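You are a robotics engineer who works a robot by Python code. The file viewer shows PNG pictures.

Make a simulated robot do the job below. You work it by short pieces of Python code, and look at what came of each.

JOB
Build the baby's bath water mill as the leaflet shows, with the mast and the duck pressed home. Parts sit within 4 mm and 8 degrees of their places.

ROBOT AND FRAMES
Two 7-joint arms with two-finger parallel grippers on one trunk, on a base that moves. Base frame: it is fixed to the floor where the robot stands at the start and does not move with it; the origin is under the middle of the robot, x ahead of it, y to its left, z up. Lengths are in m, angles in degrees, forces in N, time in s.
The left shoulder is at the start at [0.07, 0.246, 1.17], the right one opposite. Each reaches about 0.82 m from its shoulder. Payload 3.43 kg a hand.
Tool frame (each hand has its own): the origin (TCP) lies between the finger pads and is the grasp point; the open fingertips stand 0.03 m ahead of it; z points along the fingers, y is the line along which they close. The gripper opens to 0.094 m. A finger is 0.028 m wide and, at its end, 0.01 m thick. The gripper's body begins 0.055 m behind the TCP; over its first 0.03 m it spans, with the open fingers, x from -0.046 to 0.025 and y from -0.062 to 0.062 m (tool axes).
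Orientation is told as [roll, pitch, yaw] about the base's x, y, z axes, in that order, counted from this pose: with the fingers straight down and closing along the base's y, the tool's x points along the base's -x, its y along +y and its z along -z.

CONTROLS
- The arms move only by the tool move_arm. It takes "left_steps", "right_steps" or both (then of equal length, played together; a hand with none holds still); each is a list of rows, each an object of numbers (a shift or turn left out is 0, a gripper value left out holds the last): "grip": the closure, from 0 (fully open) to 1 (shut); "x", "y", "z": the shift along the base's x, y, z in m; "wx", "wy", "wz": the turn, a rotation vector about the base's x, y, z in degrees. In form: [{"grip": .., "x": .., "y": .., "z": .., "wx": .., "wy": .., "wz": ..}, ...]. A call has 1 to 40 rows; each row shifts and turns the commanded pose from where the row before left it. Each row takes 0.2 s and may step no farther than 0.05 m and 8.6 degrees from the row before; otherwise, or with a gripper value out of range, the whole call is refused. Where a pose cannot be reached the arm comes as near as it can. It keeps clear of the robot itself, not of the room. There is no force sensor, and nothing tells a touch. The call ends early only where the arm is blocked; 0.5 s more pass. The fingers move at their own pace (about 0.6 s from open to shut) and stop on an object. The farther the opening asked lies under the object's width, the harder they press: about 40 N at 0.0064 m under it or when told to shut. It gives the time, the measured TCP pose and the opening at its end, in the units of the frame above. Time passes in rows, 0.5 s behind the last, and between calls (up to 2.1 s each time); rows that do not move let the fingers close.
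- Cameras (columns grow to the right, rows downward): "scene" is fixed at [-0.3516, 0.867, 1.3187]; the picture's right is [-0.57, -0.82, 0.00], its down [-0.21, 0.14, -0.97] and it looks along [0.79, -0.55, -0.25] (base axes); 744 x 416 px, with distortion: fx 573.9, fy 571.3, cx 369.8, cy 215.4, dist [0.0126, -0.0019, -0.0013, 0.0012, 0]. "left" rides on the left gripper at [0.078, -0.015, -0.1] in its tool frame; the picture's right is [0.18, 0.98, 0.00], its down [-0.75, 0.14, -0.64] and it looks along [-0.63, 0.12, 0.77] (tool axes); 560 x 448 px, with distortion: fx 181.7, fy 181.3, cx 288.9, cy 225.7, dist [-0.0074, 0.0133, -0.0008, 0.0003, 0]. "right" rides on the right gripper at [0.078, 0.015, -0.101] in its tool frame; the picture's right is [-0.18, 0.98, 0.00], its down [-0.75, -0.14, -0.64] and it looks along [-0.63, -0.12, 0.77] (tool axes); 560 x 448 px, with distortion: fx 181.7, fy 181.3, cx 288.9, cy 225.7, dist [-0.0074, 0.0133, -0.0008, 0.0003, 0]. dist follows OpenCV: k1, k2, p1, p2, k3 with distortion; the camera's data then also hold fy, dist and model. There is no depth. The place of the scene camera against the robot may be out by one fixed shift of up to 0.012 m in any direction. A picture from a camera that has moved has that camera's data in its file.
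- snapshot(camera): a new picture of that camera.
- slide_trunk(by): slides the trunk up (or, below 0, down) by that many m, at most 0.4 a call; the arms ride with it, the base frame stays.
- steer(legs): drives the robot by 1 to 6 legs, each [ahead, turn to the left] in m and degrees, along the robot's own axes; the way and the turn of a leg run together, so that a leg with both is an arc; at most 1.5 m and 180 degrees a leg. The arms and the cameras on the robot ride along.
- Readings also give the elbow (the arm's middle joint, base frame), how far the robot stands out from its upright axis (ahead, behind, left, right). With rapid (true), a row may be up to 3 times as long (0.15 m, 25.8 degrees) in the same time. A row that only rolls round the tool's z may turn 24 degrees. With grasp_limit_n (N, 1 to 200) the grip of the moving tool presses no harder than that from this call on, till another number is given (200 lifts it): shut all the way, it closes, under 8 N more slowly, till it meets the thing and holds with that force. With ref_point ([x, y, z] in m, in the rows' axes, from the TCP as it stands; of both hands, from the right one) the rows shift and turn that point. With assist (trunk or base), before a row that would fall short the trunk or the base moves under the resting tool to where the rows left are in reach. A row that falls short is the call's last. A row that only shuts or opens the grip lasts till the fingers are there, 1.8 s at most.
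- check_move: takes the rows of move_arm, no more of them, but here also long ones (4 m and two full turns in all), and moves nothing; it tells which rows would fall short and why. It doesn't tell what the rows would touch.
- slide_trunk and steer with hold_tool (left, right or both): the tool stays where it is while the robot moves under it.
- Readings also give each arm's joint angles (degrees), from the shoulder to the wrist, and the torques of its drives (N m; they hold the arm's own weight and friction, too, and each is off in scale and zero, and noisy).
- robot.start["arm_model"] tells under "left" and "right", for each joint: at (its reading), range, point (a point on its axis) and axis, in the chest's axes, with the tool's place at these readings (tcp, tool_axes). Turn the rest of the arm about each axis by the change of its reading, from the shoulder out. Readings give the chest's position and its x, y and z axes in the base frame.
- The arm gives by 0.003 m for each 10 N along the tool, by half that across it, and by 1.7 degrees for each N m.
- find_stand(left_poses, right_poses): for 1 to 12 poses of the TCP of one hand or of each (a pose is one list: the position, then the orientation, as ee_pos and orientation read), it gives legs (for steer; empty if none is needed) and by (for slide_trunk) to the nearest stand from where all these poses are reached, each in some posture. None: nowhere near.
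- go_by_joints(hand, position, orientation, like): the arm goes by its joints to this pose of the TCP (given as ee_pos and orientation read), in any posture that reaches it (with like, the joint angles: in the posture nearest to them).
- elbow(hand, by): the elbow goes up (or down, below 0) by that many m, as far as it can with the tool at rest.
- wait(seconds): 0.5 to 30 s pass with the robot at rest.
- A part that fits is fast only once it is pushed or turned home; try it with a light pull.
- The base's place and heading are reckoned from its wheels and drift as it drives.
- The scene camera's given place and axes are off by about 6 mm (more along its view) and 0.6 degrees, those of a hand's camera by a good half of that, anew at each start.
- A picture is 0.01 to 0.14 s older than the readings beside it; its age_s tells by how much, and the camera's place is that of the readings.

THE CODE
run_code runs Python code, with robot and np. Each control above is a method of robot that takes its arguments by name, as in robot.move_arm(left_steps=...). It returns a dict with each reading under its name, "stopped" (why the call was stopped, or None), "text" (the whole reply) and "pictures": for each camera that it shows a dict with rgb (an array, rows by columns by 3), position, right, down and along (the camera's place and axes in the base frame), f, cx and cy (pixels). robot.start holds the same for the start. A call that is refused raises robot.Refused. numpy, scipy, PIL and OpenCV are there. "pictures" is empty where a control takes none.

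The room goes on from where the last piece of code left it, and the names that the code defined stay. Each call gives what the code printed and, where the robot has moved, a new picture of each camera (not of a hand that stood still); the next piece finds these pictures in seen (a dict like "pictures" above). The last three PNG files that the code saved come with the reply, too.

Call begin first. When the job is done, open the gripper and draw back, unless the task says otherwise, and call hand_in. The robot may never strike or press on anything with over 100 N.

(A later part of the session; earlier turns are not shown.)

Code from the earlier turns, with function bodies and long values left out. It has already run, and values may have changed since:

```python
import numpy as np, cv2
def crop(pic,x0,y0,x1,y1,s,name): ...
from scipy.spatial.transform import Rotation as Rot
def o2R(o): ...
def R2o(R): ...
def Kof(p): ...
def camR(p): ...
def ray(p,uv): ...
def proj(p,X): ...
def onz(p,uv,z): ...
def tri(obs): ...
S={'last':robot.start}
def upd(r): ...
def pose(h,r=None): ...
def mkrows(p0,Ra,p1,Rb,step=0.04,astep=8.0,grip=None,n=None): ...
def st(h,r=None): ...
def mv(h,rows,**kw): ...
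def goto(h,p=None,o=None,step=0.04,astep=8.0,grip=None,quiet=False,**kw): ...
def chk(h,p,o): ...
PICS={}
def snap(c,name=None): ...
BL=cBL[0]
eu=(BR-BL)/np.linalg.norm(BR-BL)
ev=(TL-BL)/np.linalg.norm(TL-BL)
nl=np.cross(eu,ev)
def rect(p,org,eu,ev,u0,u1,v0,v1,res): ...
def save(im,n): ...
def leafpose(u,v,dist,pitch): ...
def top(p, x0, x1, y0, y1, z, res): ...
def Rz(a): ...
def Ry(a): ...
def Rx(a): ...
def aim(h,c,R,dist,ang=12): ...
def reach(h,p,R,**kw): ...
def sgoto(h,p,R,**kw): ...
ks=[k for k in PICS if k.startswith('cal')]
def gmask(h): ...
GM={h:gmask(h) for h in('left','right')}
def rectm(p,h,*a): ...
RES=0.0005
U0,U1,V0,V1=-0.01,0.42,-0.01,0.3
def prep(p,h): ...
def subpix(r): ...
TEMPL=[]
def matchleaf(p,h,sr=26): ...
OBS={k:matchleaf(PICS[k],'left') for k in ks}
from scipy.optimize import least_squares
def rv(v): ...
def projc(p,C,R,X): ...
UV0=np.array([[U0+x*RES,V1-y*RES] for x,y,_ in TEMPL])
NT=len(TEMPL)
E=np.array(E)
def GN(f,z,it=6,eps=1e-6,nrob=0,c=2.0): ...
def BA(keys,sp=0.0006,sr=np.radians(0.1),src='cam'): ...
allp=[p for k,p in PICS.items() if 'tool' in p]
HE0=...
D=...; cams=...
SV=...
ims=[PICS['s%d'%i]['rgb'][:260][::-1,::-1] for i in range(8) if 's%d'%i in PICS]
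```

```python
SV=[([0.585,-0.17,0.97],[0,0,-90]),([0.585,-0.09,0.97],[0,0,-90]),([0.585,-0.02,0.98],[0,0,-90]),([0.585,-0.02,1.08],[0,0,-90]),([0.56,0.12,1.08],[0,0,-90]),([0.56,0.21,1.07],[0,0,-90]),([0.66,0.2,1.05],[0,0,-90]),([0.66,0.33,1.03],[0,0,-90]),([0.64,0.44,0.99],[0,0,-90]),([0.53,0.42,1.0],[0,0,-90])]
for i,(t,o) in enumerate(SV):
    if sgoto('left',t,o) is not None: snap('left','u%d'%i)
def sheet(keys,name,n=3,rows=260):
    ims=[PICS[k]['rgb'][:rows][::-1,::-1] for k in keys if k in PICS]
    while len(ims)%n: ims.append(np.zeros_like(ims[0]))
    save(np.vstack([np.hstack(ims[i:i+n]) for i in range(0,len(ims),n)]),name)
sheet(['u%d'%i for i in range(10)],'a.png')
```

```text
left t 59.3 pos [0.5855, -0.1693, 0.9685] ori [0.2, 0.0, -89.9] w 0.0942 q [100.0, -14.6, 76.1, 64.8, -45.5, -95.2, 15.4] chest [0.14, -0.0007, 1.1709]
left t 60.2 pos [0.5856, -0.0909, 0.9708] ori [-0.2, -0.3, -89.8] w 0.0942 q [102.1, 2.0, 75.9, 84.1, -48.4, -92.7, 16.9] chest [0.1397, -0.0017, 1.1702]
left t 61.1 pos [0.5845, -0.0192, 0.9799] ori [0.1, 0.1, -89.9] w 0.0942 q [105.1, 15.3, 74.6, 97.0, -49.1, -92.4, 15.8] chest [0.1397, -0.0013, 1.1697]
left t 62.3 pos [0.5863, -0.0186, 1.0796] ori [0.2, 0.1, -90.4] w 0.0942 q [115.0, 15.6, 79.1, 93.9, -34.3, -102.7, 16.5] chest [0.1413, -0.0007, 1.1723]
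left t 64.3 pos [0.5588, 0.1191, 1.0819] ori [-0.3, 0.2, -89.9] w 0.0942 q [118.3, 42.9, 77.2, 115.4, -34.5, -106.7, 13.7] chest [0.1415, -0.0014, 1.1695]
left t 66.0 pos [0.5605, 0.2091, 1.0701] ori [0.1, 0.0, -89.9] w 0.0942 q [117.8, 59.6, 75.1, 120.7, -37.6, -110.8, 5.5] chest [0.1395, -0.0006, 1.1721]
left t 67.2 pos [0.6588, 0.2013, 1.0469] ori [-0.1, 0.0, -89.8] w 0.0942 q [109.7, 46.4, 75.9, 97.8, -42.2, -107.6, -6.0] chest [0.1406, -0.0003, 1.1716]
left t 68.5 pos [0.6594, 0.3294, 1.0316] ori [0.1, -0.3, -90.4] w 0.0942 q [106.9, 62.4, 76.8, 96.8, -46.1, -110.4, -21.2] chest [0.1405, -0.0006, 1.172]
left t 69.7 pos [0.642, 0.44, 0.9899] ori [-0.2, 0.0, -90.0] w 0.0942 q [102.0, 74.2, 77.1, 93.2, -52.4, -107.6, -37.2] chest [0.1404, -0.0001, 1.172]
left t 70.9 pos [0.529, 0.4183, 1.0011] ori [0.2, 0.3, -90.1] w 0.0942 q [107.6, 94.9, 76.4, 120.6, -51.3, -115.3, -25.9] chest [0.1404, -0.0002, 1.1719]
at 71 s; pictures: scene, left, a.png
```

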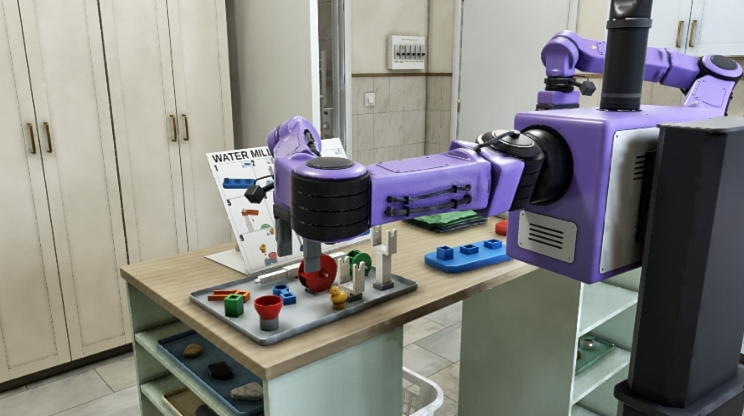

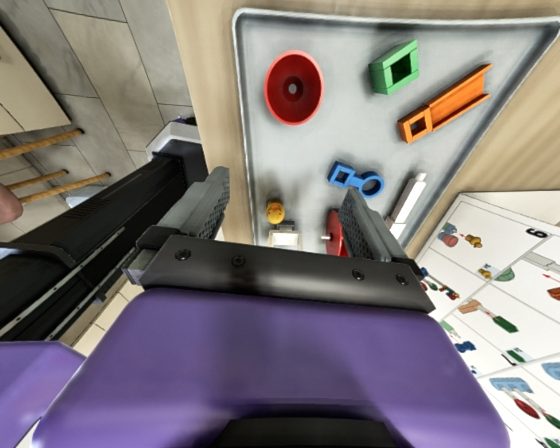

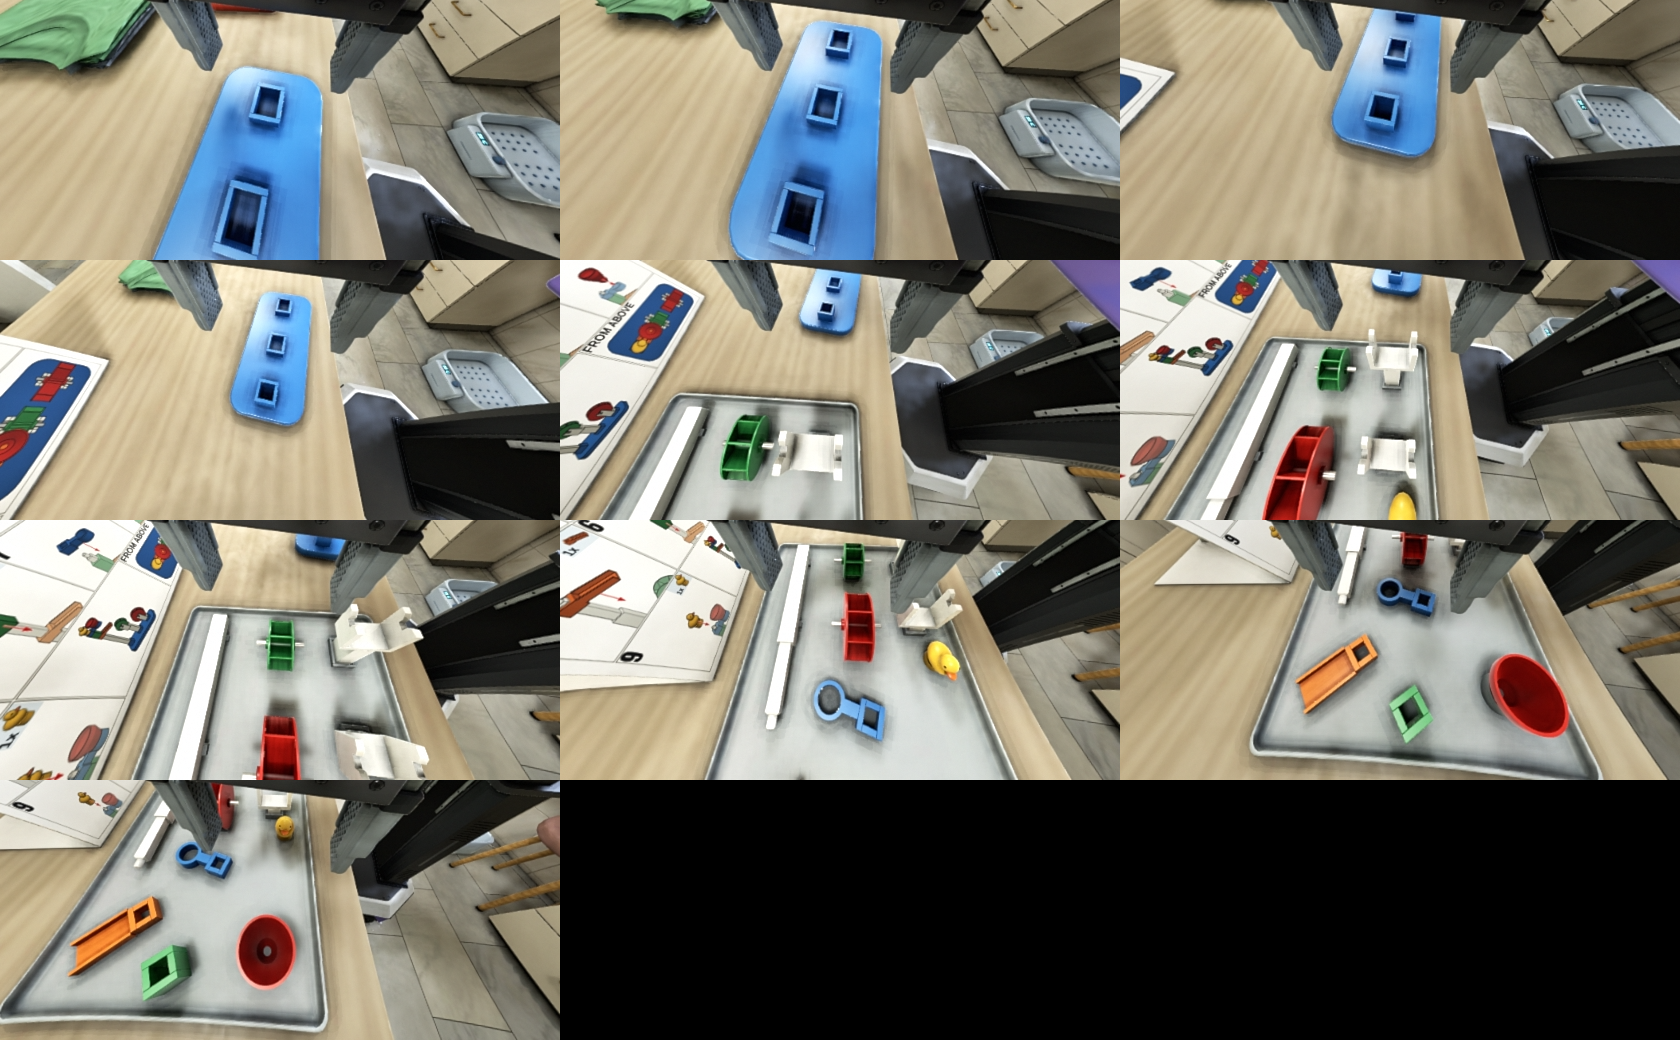

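```python
allp=[p for k,p in PICS.items() if 'tool' in p]
HE0=(np.mean([p['tool'][1].T@(p['position']-p['tool'][0]) for p in allp],0),Rot.from_matrix([p['tool'][1].T@camR(p) for p in allp]).mean().as_matrix())
HEN={'left':HE0}
def avgpose(p,h='left'):
    t,Rt=p['tool'];c0,r0=HEN[h]
    return (p['position']+t+Rt@c0)/2,Rot.from_matrix([camR(p),Rt@r0]).mean().as_matrix()
def setcam(p,C,R):
    q=dict(p);q['position']=np.array(C);q['right'],q['down'],q['along']=R.T;return q
RAW=dict(PICS)
for k in list(PICS):
    if 'tool' in PICS[k]: PICS[k]=setcam(RAW[k],*avgpose(RAW[k]))
ks2=list(ks)
for k in ['s0','s1','s2','s7','u3','u4','u5','u6','u7','u8','u9']:
    o=matchleaf(PICS[k],'left')
    print(k,len(o))
    if len(o)>=8: OBS[k]=o;ks2.append(k)
he,pl,LX,D,cams=BA(ks2,sp=0.00035,sr=np.radians(0.07))
print(np.c_[D[:,:3]*1000,np.degrees(D[:,3:])]);print('rms',np.sqrt((D**2).mean(0))*[1e3,1e3,1e3,57.3,57.3,57.3], 'tool frame',HE0[1]@he[:3]*1000)
```

```text
s0 31
s1 14
s2 22
s7 7
u3 4
u4 19
u5 33
u6 30
u7 2
u8 0
u9 1
px rms 0.06819880976008806 he [ 1.3081  5.4158 -1.2017] [0.2272 0.1666 0.1529] sd [0.1407 0.2277 0.2546] [0.0255 0.0345 0.0348]
[[-0.014   0.5282  0.0748 -0.0229 -0.0308  0.028 ]
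 [-0.3629 -0.0702  0.2591 -0.0373  0.0095  0.0541]
 [ 0.3194 -0.2226 -0.1261 -0.0399 -0.1053 -0.0396]
 [-0.3583 -0.2331 -0.1996 -0.0502 -0.0538 -0.0254]
 [-0.5585  0.1775 -0.1187  0.0342  0.1212 -0.0177]
 [ 0.1218 -0.5796 -0.0424 -0.0606  0.0664 -0.0234]
 [ 0.1356  0.1429 -0.2337  0.0604 -0.0488 -0.0068]
 [ 0.1622 -0.0695  0.1984  0.0256 -0.024   0.1096]
 [ 0.4484  0.1854  0.6309  0.0916 -0.0077  0.0457]
 [ 0.1736  0.3877 -0.1463 -0.0277  0.0646 -0.0677]
 [ 0.0027 -0.2812 -0.1984  0.0211 -0.0284 -0.0048]
 [-0.3408 -0.0717  0.6562  0.0275 -0.0233 -0.024 ]
 [-0.2667  0.3     0.4712  0.0584 -0.0038 -0.0218]
 [-0.021   0.1136 -0.5132 -0.0261  0.124   0.0062]
 [ 0.1358 -0.022  -0.3155  0.0323  0.0357  0.0196]
 [ 0.224   0.0661 -0.5865  0.01    0.0441  0.0593]
 [ 0.1986 -0.3518  0.1897  0.0334 -0.0069 -0.0949]]
rms [0.2723 0.2745 0.3508 0.0433 0.0601 0.0482] tool frame [-3.0815  1.9079 -4.399 ]
at 71 s; pictures: none, as the robot has not moved
```

```python
HEC={'left':he.copy()}
def calib(p,h='left'):
    C,R=avgpose(p,h);e=HEC[h];q=setcam(p,C+R@e[:3],R@rv(e[3:]));q['hand']=h
    # filtered tool pose
    c0,r0=HEN[h];Rt=R@r0.T;q['toolf']=(C-Rt@c0,Rt);return q
for k in RAW:
    if 'tool' in RAW[k]: PICS[k]=calib(RAW[k])
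for k,(C,R) in zip(ks2,cams): PICS[k]=setcam(PICS[k],C,R)
def snap(c,name=None):
    r=robot.snapshot(camera=c); p=r['pictures'][c]
    if 'left_ee_pos' in r: S['last']=r
    if c!='scene':
        p['tool']=pose(c)
        if name: RAW[name]=p
        if c in HEC: p=calib(p,c)
    if name: PICS[name]=p
    return p
def gridtop(p,cx,cy,z,hx,hy,res,g=0.01,label=''):
    im=top(p,cx-hx,cx+hx,cy-hy,cy+hy,z,res).copy();ov=im.copy()
    for x in np.arange(np.ceil((cx-hx)/g),np.floor((cx+hx)/g)+1)*g:
        r=int(round((cx+hx-x)/res));cv2.line(ov,(0,r),(im.shape[1],r),(255,255,0),1);cv2.putText(im,'%d'%round(x*1000),(2,r-2),0,0.4,(255,0,255),1);cv2.putText(ov,'%d'%round(x*1000),(2,r-2),0,0.4,(255,0,255),1)
    for y in np.arange(np.ceil((cy-hy)/g),np.floor((cy+hy)/g)+1)*g:
        c=int(round((cy+hy-y)/res));cv2.line(ov,(c,0),(c,im.shape[0]),(255,255,0),1);cv2.putText(im,'%d'%round(y*1000),(c+2,12),0,0.4,(255,0,255),1);cv2.putText(ov,'%d'%round(y*1000),(c+2,12),0,0.4,(255,0,255),1)
    im=cv2.addWeighted(im,0.7,ov,0.3,0);cv2.putText(im,label,(40,im.shape[0]-8),0,0.6,(255,0,255),2);return im
save(np.vstack([gridtop(PICS[k],0.585,-0.075,0.902,0.03,0.115,0.00016,label=k) for k in['s6','s7','u1']]),'a.png')
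```

```text
at 71 s; pictures: a.png
```

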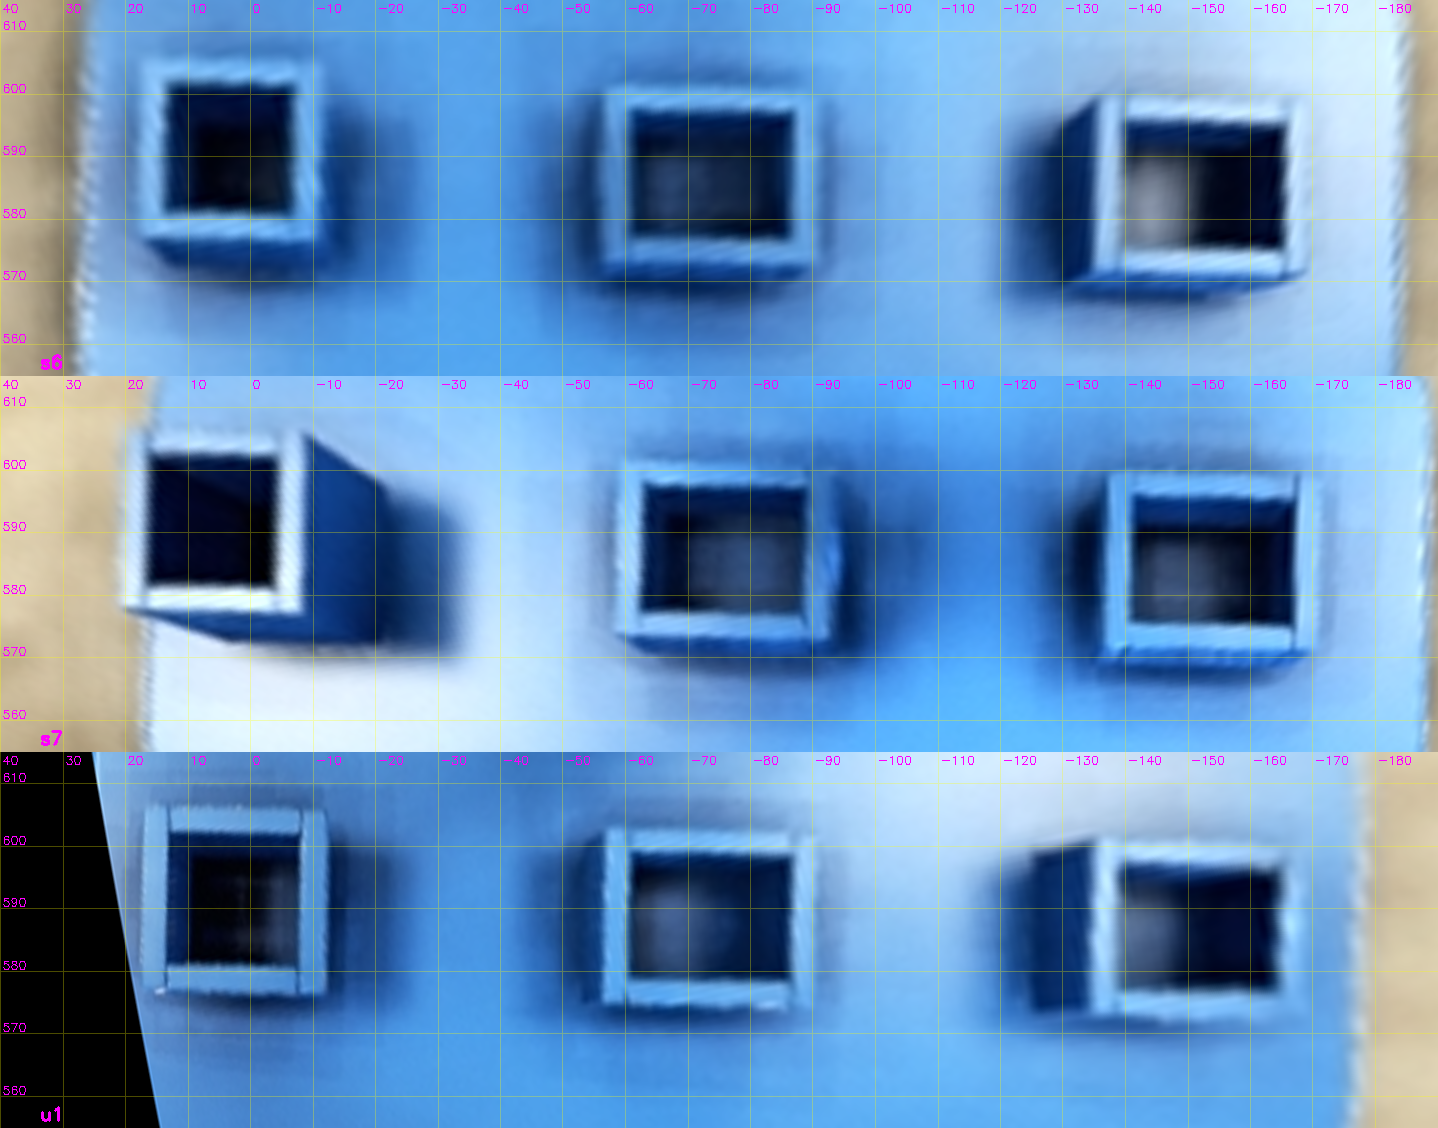

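```python
from scipy.ndimage import map_coordinates
class M:
    def __init__(s,org=(0,0,0),R=np.eye(3)): s.o=np.array(org,float);s.R=R;s.P=[];s.T=[];s.B=[];s.id=[];s.k=0
    def seg(s,a,b,n=6,m=0.15):
        a=np.array(a,float);b=np.array(b,float);t=np.linspace(m,1-m,n)[:,None]
        s.P.append(s.o+(a+(b-a)*t)@s.R.T);s.T.append(np.tile(s.R@(b-a)/np.linalg.norm(b-a),(n,1)));s.id+= [s.k]*n;s.k+=1
    def rect(s,cx,cy,z,hx,hy,n=6):
        c=[(cx-hx,cy-hy,z),(cx+hx,cy-hy,z),(cx+hx,cy+hy,z),(cx-hx,cy+hy,z)]
        for i in range(4): s.seg(c[i],c[(i+1)%4],n)
    def circ(s,c,r,ax=2,n=24,a0=0,a1=360):
        a=np.radians(np.linspace(a0,a1,n,endpoint=False));u=np.eye(3)[(ax+1)%3];v=np.eye(3)[(ax+2)%3]
        p=np.array(c)+r*(np.cos(a)[:,None]*u+np.sin(a)[:,None]*v);t=-np.sin(a)[:,None]*u+np.cos(a)[:,None]*v
        s.P.append(s.o+p@s.R.T);s.T.append(t@s.R.T);s.id+=[s.k]*n;s.k+=1
    def occ(s,lo,hi): s.B.append((s.o,s.R,np.array(lo,float),np.array(hi,float)))
    def box(s,lo,hi,n=6,top=True,bot=True,vert=True,nv=None):
        cx,cy=(lo[0]+hi[0])/2,(lo[1]+hi[1])/2;hx,hy=(hi[0]-lo[0])/2,(hi[1]-lo[1])/2
        if top: s.rect(cx,cy,hi[2],hx,hy,n)
        if bot: s.rect(cx,cy,lo[2],hx,hy,n)
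        if vert:
            for a in(lo[0],hi[0]):
                for b in(lo[1],hi[1]): s.seg((a,b,lo[2]),(a,b,hi[2]),nv or n)
        s.occ(lo,hi)
    def done(s): s.P=np.vstack(s.P);s.T=np.vstack(s.T);s.id=np.array(s.id);return s
def visible(m,C,sh=0.0003):
    vis=np.ones(len(m.P),bool)
    for o,R,lo,hi in m.B:
        p=(m.P-o)@R;c=(C-o)@R;d=c-p;d[np.abs(d)<1e-9]=1e-9
        t0=(lo+sh-p)/d;t1=(hi-sh-p)/d
        tn=np.minimum(t0,t1).max(1);tf=np.maximum(t0,t1).min(1)
        vis&=~((tn<tf)&(tf>0)&(tn<1))
    return vis
def pj(p,X,d=0): return projc(p,p['position']+d,camR(p),X)
def findedges(p,m,rng,thr=8,usemask=True):
    uv=pj(p,m.P);t=pj(p,m.P+m.T*1e-4)-uv;L=np.linalg.norm(t,axis=1);t/=L[:,None]+1e-12;n=np.c_[-t[:,1],t[:,0]]
    H,W=p['rgb'].shape[:2]
    ok=visible(m,p['position'])&((m.P-p['position'])@p['along']>0.02)&(uv[:,0]>4)&(uv[:,0]<W-5)&(uv[:,1]>4)&(uv[:,1]<H-5)
    msk=p.get('mask',GM.get(p.get('hand')) if usemask else None)
    if msk is not None: ok&=msk[np.clip(uv[:,1],0,H-1).astype(int),np.clip(uv[:,0],0,W-1).astype(int)]>0
    idx=np.where(ok)[0]
    if len(idx)==0: return idx,np.zeros((0,2)),np.zeros((0,2))
    s=np.arange(-rng-1,rng+1.01,0.25);prof=0
    for a in(-0.8,0,0.8):
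        q=uv[idx,None]+s[None,:,None]*n[idx,None]+a*t[idx,None]
        prof=prof+np.stack([map_coordinates(p['rgb'][...,c].astype(np.float32),[q[...,1],q[...,0]],order=1,mode='nearest') for c in range(3)],-1)/3
    g=np.linalg.norm(prof[:,4:]-prof[:,:-4],axis=-1)/np.sqrt(3);ss=s[2:-2]
    g=cv2.GaussianBlur(g,(5,1),1.0)
    pk=np.zeros_like(g,bool);pk[:,1:-1]=(g[:,1:-1]>=g[:,:-2])&(g[:,1:-1]>g[:,2:])
    sc=np.where(pk&(g>thr),np.sqrt(g)*np.exp(-0.5*(ss/(0.7*rng))**2),0);j=sc.argmax(1);good=sc.max(1)>0
    r=np.arange(len(idx));j=np.clip(j,1,g.shape[1]-2);a,b,c=g[r,j-1],g[r,j],g[r,j+1]
    off=ss[j]+0.25*np.clip(0.5*(a-c)/(a-2*b+c-1e-9),-1,1)
    f=uv[idx]+off[:,None]*n[idx]
    return idx[good],f[good],n[idx][good]
def fit(model,par,free,pics,rngs=(3,2,1.5,1.2),sv=0.0004,prior={},quiet=False,thr=8):
    par=dict(par);free=free.split() if isinstance(free,str) else free
    pics=[PICS[k] if isinstance(k,str) else k for k in pics];nf=len(free);Dv=np.zeros((len(pics),3));p00=dict(par)
    sc=np.array([1000. if k in('yaw','rx','ry','rz') else 1. for k in free])
    for rng in rngs:
        m=model(par);ob=[]
        for p,d in zip(pics,Dv):
            q=dict(p);q['position']=p['position']+d;ob.append(findedges(q,m,rng,thr))
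        Rs=[camR(p) for p in pics]
        def f(z):
            pp=dict(par);pp.update(zip(free,z[:nf]*sc));m=model(pp);D=z[nf:].reshape(-1,3);out=[]
            for p,R,d,(i,u,n) in zip(pics,Rs,D,ob): out.append(((projc(p,p['position']+d,R,m.P[i])-u)*n).sum(1)/0.35)
            out.append(D.ravel()/sv)
            out.append(np.array([(pp[k]-p00[k])/prior.get(k,10*s/1000 ) for k,s in zip(free,sc)]))
            return np.concatenate(out)
        no=sum(len(o[0]) for o in ob)
        z,r,cov=GN(f,np.r_[np.array([par[k] for k in free])/sc,Dv.ravel()],it=3,nrob=no,c=1.2)
        par.update(zip(free,map(float,z[:nf]*sc)));Dv=z[nf:].reshape(-1,3)
    sd=np.sqrt(np.diag(cov))[:nf]
    if not quiet:
        print('n',[len(o[0]) for o in ob],'med px %.2f'%(np.median(np.abs(r[:no]))*0.35),'view shift max %.2f'%(np.abs(Dv).max()*1000))
        print('  '+', '.join('%s %.2f±%.2f'%(k,par[k]*1000/s,e*1000) for k,e,s in zip(free,sd,sc)))
    fit.D=Dv
    return par
def overlay(m,pics,name,size=420,n=4,pad=8,Dv=None,dots=True):
    ims=[]
    for i,k in enumerate(pics):
        p=PICS[k] if isinstance(k,str) else k
        uv=pj(p,m.P,0 if Dv is None else Dv[i]);vis=visible(m,p['position'])
        lo=uv.min(0)-pad;hi=uv.max(0)+pad;c=(lo+hi)/2;w=max(hi-lo);s=size/w
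        A=np.array([[s,0,size/2-s*c[0]],[0,s,size/2-s*c[1]]])
        if 'hand' in p: A=np.array([[-s,0,size/2+s*c[0]],[0,-s,size/2+s*c[1]]])
        im=cv2.warpAffine(p['rgb'],A,(size,size),flags=cv2.INTER_CUBIC)
        if dots:
            for u in uv[vis]@A[:,:2].T+A[:,2]: cv2.circle(im,(int(u[0]*8),int(u[1]*8)),11,(255,0,255),-1,cv2.LINE_AA,3)
        cv2.putText(im,k if isinstance(k,str) else str(i),(5,18),0,0.6,(255,255,0),2);ims.append(im)
    n=min(n,len(ims))
    while len(ims)%n: ims.append(np.zeros_like(ims[0]))
    save(np.vstack([np.hstack(ims[i:i+n]) for i in range(0,len(ims),n)]),name)
def mbase(q):
    m=M((q['x'],q['y'],0),Rz(q['yaw']))
    for cy,hx,hy,z in((q['d1'],q['hm'],q['hm'],q['zm']),(0,q['hx'],q['hy'],q['z']),(-q['d2'],q['hx'],q['hy'],q['z'])):
        m.rect(0,cy,z,hx,hy,8);w=q['w']
        m.box((-hx-w,cy-hy-w,q['z0']),(hx+w,cy+hy+w,z),n=5,vert=False)
    return m.done()
qb=dict(x=0.5875,y=-0.0737,yaw=-1.2,d1=0.076,d2=0.078,hm=0.0105,hx=0.0105,hy=0.0133,w=0.004,z=0.9,zm=0.91,z0=0.886)
bv=['s5','s6','s7','u0','u1','u2','u3']
qb=fit(mbase,qb,list(qb),bv)
overlay(mbase(qb),bv,'a.png',Dv=fit.D);print(fit.D*1000)
```

```text
n [163, 167, 168, 118, 181, 117, 178] med px 0.13 view shift max 0.61
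  x 588.70±0.16, y -74.70±0.19, yaw -1.31±0.02, d1 77.10±0.14, d2 80.05±0.15, hm 10.24±0.03, hx 10.40±0.03, hy 13.45±0.03, w 3.88±0.03, z 897.29±0.40, zm 907.30±0.37, z0 881.45±0.45
[[-0.0485 -0.3121 -0.159 ]
 [ 0.4386 -0.1481  0.1762]
 [ 0.275   0.1656 -0.5778]
 [-0.4789 -0.16    0.1356]
 [-0.3366  0.2268 -0.4905]
 [-0.0866  0.3751  0.3168]
 [ 0.235  -0.1457  0.6146]]
at 71 s; pictures: a.png
```

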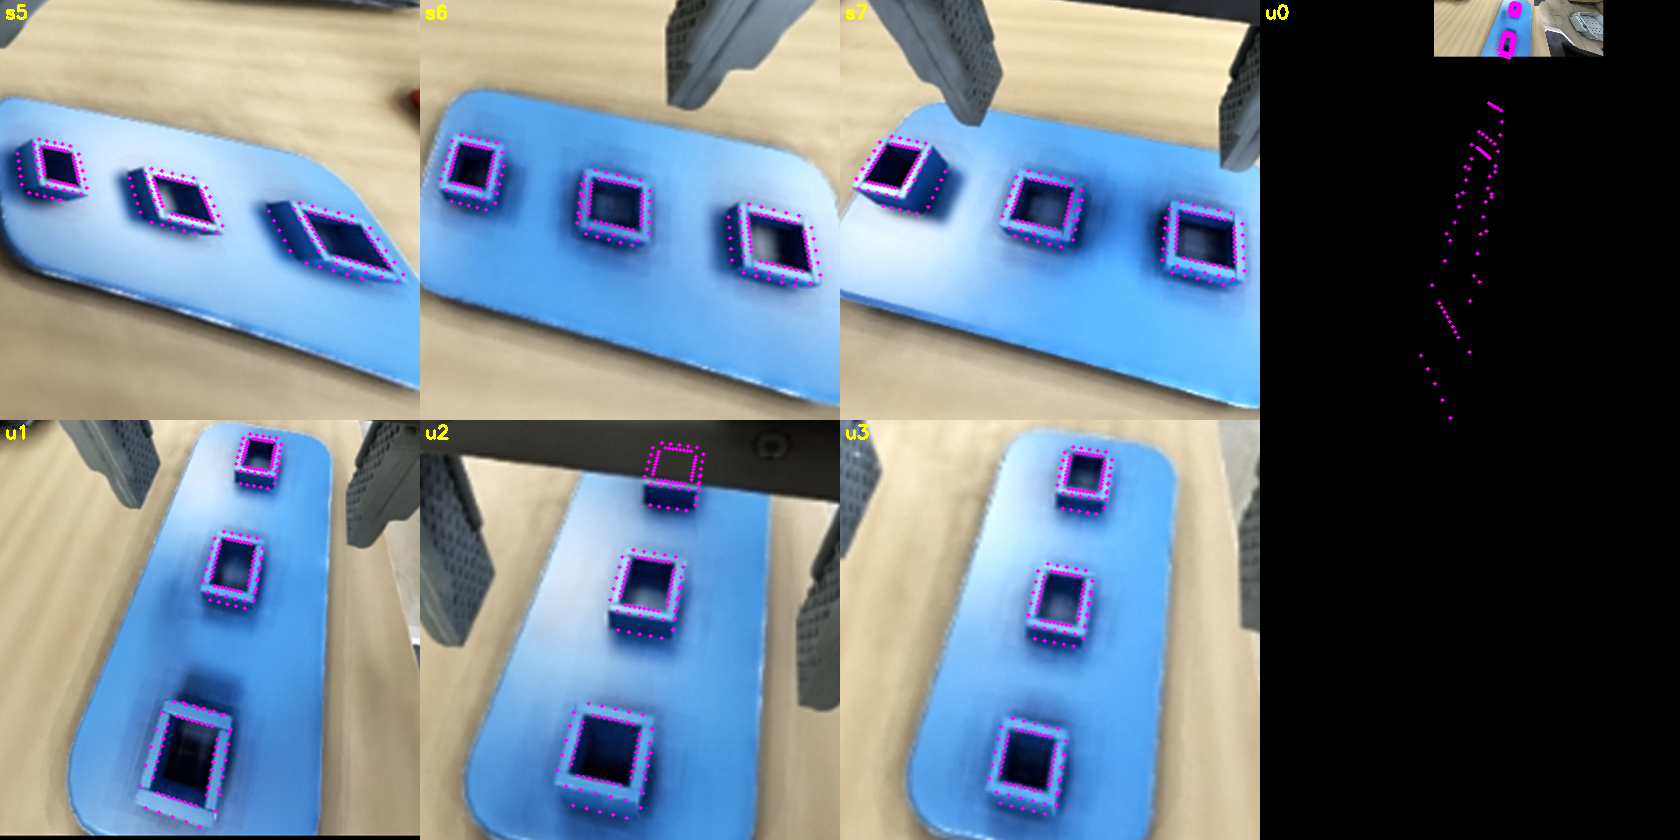

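```python
def vview(p,c,half,res,up=(0,0,1),g=None,label=''):
    # virtual camera looking at c, plane through c normal to the line of sight
    c=np.array(c,float);d=c-p['position'];d/=np.linalg.norm(d);r=np.cross(d,up);r/=np.linalg.norm(r);u=np.cross(r,d)
    im=rect(p,c,r,u,-half,half,-half,half,res).copy();cv2.putText(im,label,(5,18),0,0.6,(255,255,0),2);return im
def tile(ims,n):
    ims=list(ims);h=min(i.shape[0] for i in ims);w=min(i.shape[1] for i in ims);ims=[i[:h,:w] for i in ims]
    while len(ims)%n: ims.append(np.zeros_like(ims[0]))
    return np.vstack([np.hstack(ims[i:i+n]) for i in range(0,len(ims),n)])
save(tile([gridtop(PICS[k],0.555,0.18,0.995,0.045,0.045,0.00018,label=k) for k in['s4','s5','s6','u4','u5','u6']],3),'a.png')
save(tile([vview(PICS[k],[0.555,0.18,0.935],0.075,0.0003,label=k) for k in['s3','s4','s5','s6','u5','u6']],3),'b.png')
save(tile([gridtop(PICS[k],0.545,0.27,0.945,0.045,0.045,0.00018,label=k) for k in['s3','s4','s5','u5','u6','u7']],3),'c.png')
```

```text
at 71 s; pictures: a.png, b.png, c.png
```

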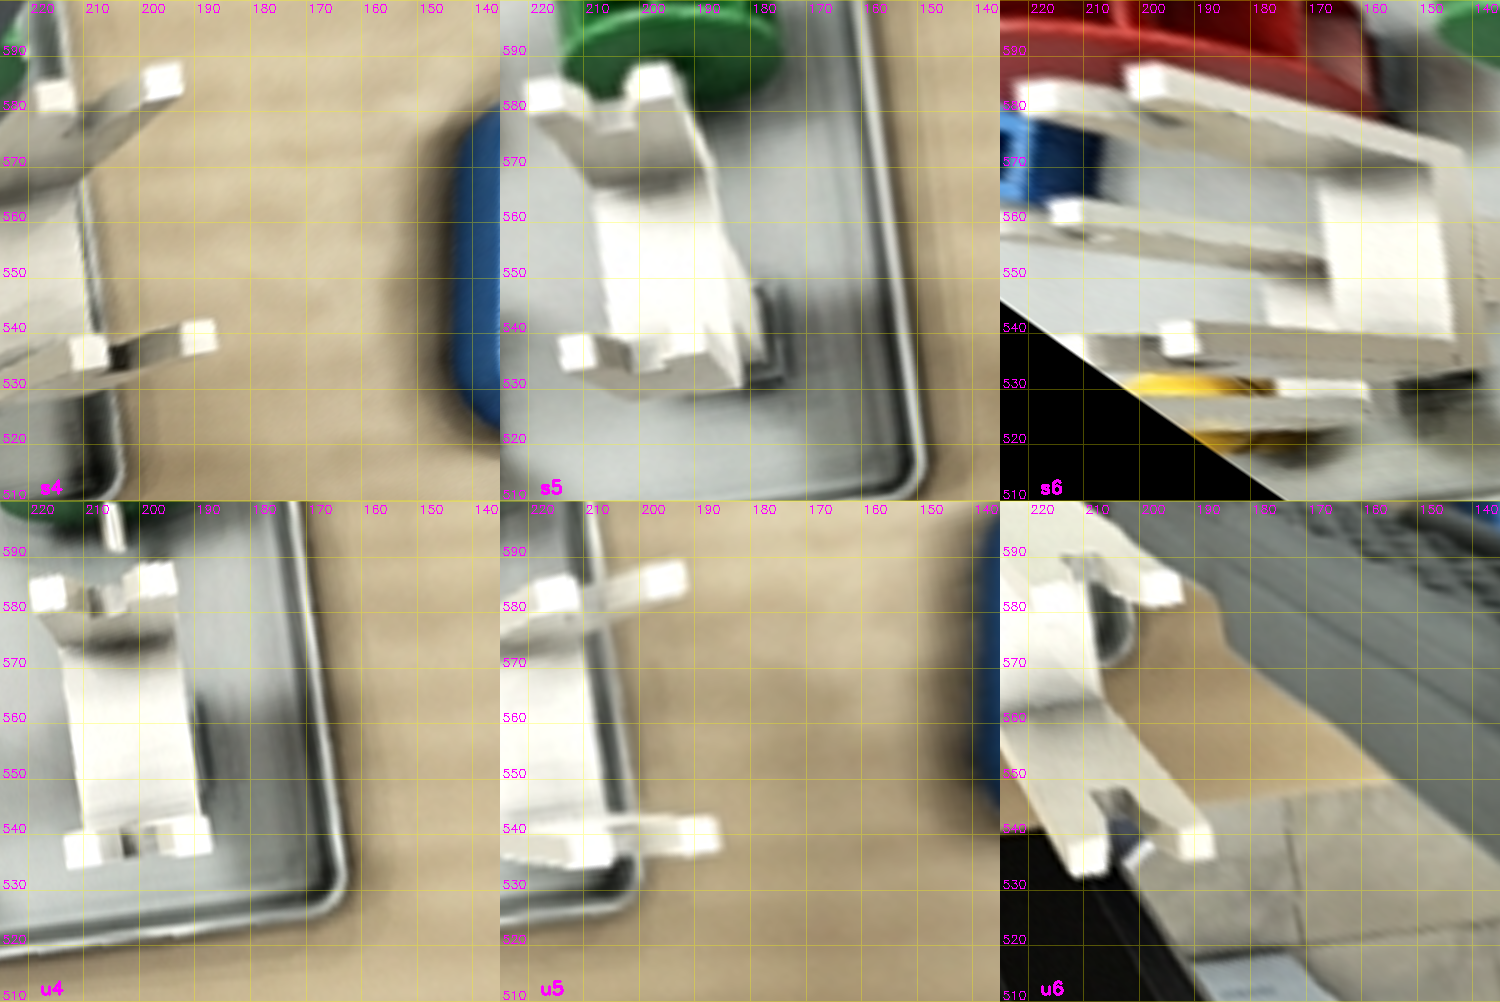

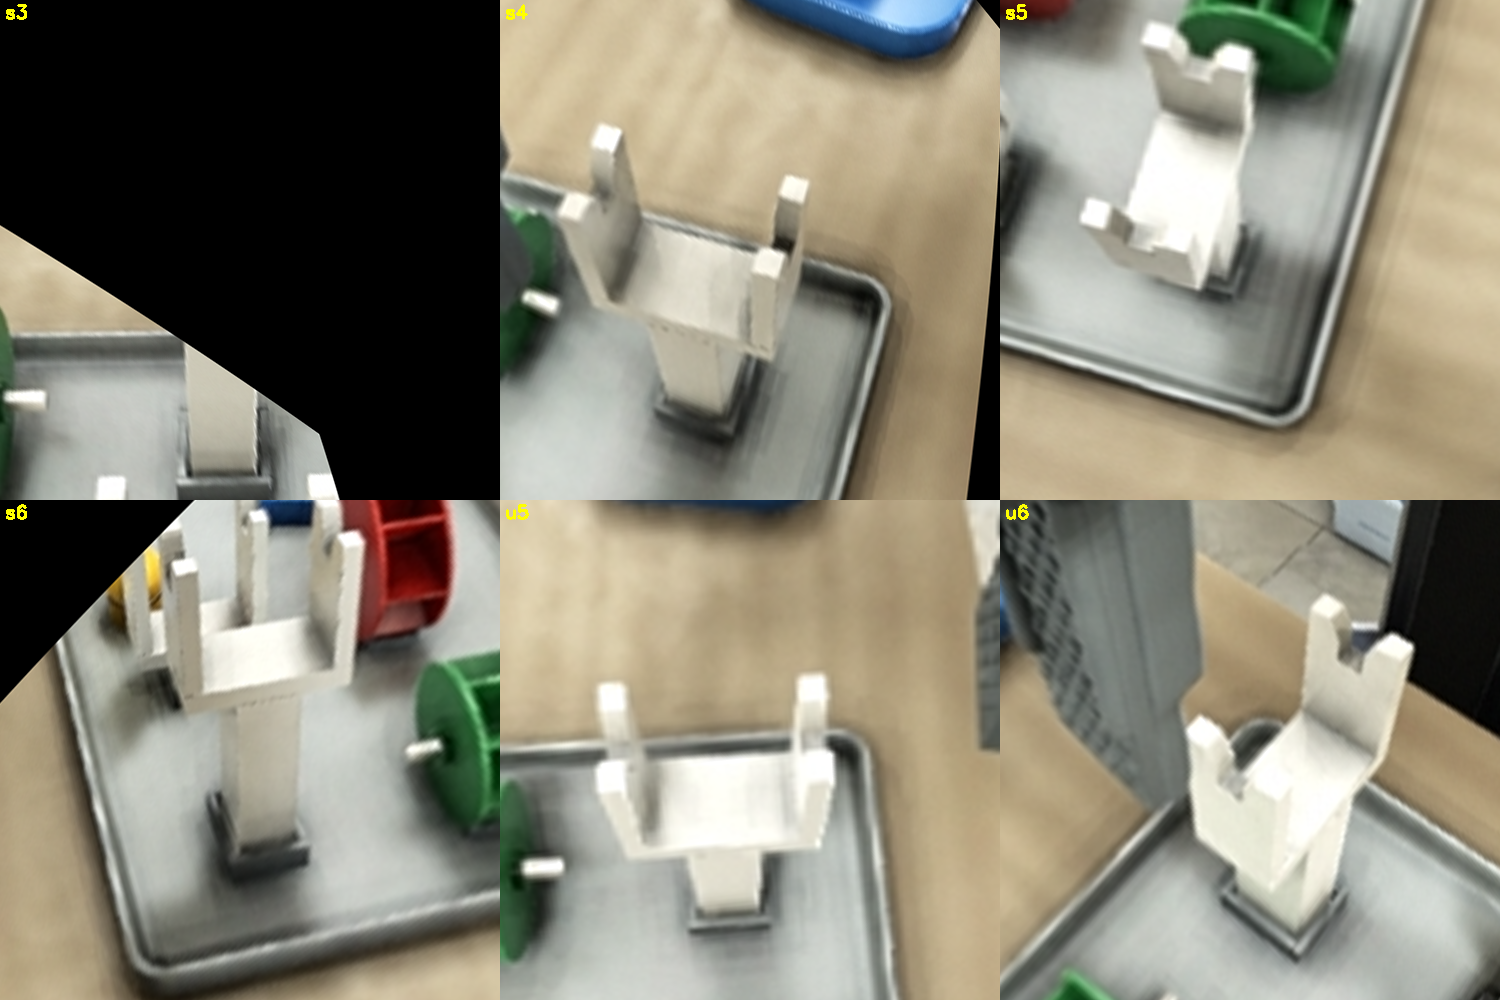

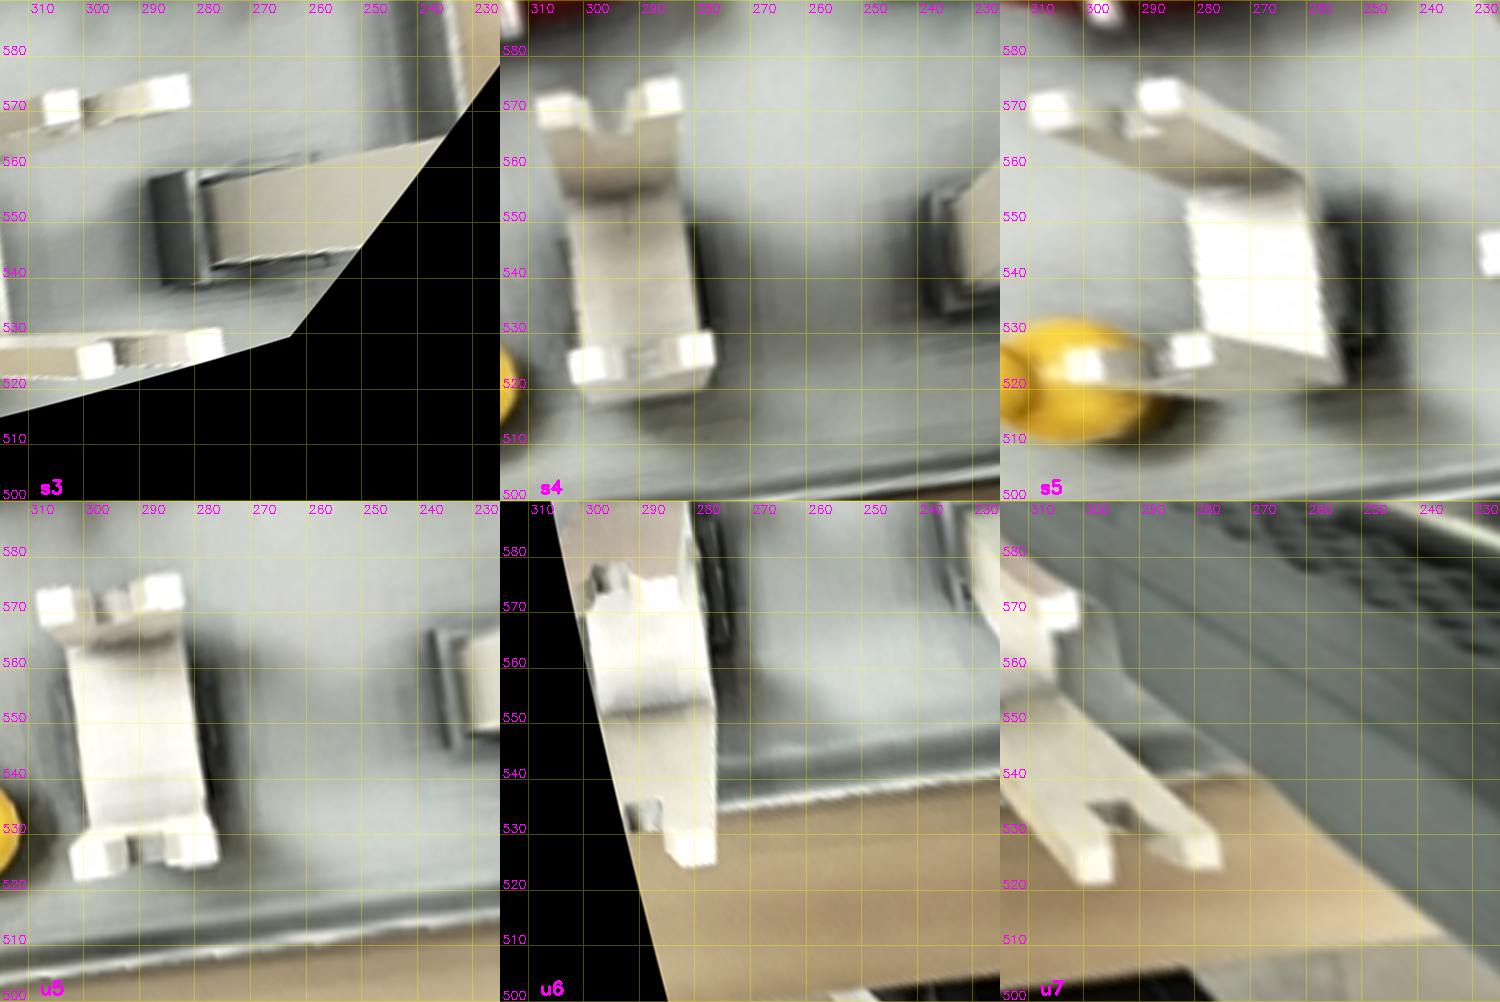

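```python
def Rq(q): return Rx(q.get('rx',0))@Ry(q.get('ry',0))@Rz(q.get('yaw',0))
def mfork(q):
    # origin at the centre of the top
    m=M((q['x'],q['y'],q['z']),Rq(q));W=q['W'];hy=q['hy'];t=q['t'];hb=q['hb'];tb=q['tb']
    for s in(-1,1):
        x0,x1=sorted((s*W,s*(W-t)))
        for sy in(-1,1):
            y0,y1=sorted((sy*hy,sy*q['n']))
            m.rect((x0+x1)/2,(y0+y1)/2,0,t/2,(y1-y0)/2,2);m.occ((x0,y0,-0.014),(x1,y1,0))
            m.seg((s*W,sy*hy,0),(s*W,sy*hy,-hb-tb),8,0.06);m.seg((s*(W-t),sy*hy,0),(s*(W-t),sy*hy,-hb),6,0.1)
        m.occ((x0,-hy,-hb-tb),(x1,hy,-0.012))
        m.seg((s*W,-hy,-hb-tb),(s*W,hy,-hb-tb),4)
    for sy in(-1,1):
        m.seg((-W+t,sy*hy,-hb),(W-t,sy*hy,-hb),6);m.seg((-W,sy*hy,-hb-tb),(W,sy*hy,-hb-tb),6)
        for s in(-1,1): m.seg((s*q['px'],sy*q['py'],-hb-tb),(s*q['px'],sy*q['py'],-q['L']),q.get('np',8),0.1)
    m.occ((-W,-hy,-hb-tb),(W,hy,-hb));m.occ((-q['px'],-q['py'],-q['L']),(q['px'],q['py'],-hb))
    if q.get('foot'): m.rect(0,0,-q['L'],q['px'],q['py'],5)
    return m.done()
qT=dict(x=0.561,y=0.203,z=0.996,yaw=8,rx=0,ry=0,W=0.026,hy=0.013,t=0.006,n=0.0065,hb=0.04,tb=0.006,px=0.01,py=0.013,L=0.12)
tv=['s4','s5','s6','u4','u5','u6']
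qT=fit(mfork,qT,'x y z yaw hb',tv,rngs=(4,3,2));qT=fit(mfork,qT,'x y z yaw rx ry W hy t n hb tb px py',tv)
overlay(mfork(qT),tv,'a.png',size=520,n=3,Dv=fit.D)
qS=dict(qT,x=0.549,y=0.292,z=0.945,hb=0.054,L=0.068,np=2,rx=0,ry=0)
sv_=['s3','s4','s5','u5','u6','u7']
qS=fit(mfork,qS,'x y z yaw hb',sv_,rngs=(4,3,2));qS=fit(mfork,qS,'x y z yaw rx ry W hy t n hb tb',sv_)
overlay(mfork(qS),sv_,'b.png',size=520,n=3,Dv=fit.D)
```

```text
n [95, 105, 98, 78, 102, 79] med px 0.20 view shift max 0.53
  x 560.91±0.17, y 203.34±0.17, z 997.09±0.22, yaw 7.61±0.06, hb 44.22±0.14
n [90, 101, 91, 75, 97, 73] med px 0.16 view shift max 0.51
  x 560.94±0.17, y 203.41±0.18, z 996.79±0.31, yaw 7.63±0.06, rx -0.13±0.05, ry 0.03±0.05, W 26.04±0.05, hy 12.98±0.03, t 5.96±0.05, n 6.59±0.06, hb 44.14±0.15, tb 7.65±0.32, px 10.12±0.07, py 13.28±0.09
n [86, 81, 89, 77, 55, 59] med px 0.20 view shift max 0.58
  x 548.96±0.17, y 292.22±0.17, z 945.73±0.26, yaw 7.58±0.06, hb 53.83±0.17
n [85, 81, 87, 77, 49, 58] med px 0.18 view shift max 0.61
  x 549.01±0.17, y 292.34±0.18, z 946.05±0.36, yaw 7.62±0.06, rx -0.14±0.06, ry 0.19±0.07, W 25.91±0.05, hy 12.97±0.04, t 5.94±0.05, n 6.60±0.06, hb 53.95±0.20, tb 7.55±0.33
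at 71 s; pictures: a.png, b.png
```

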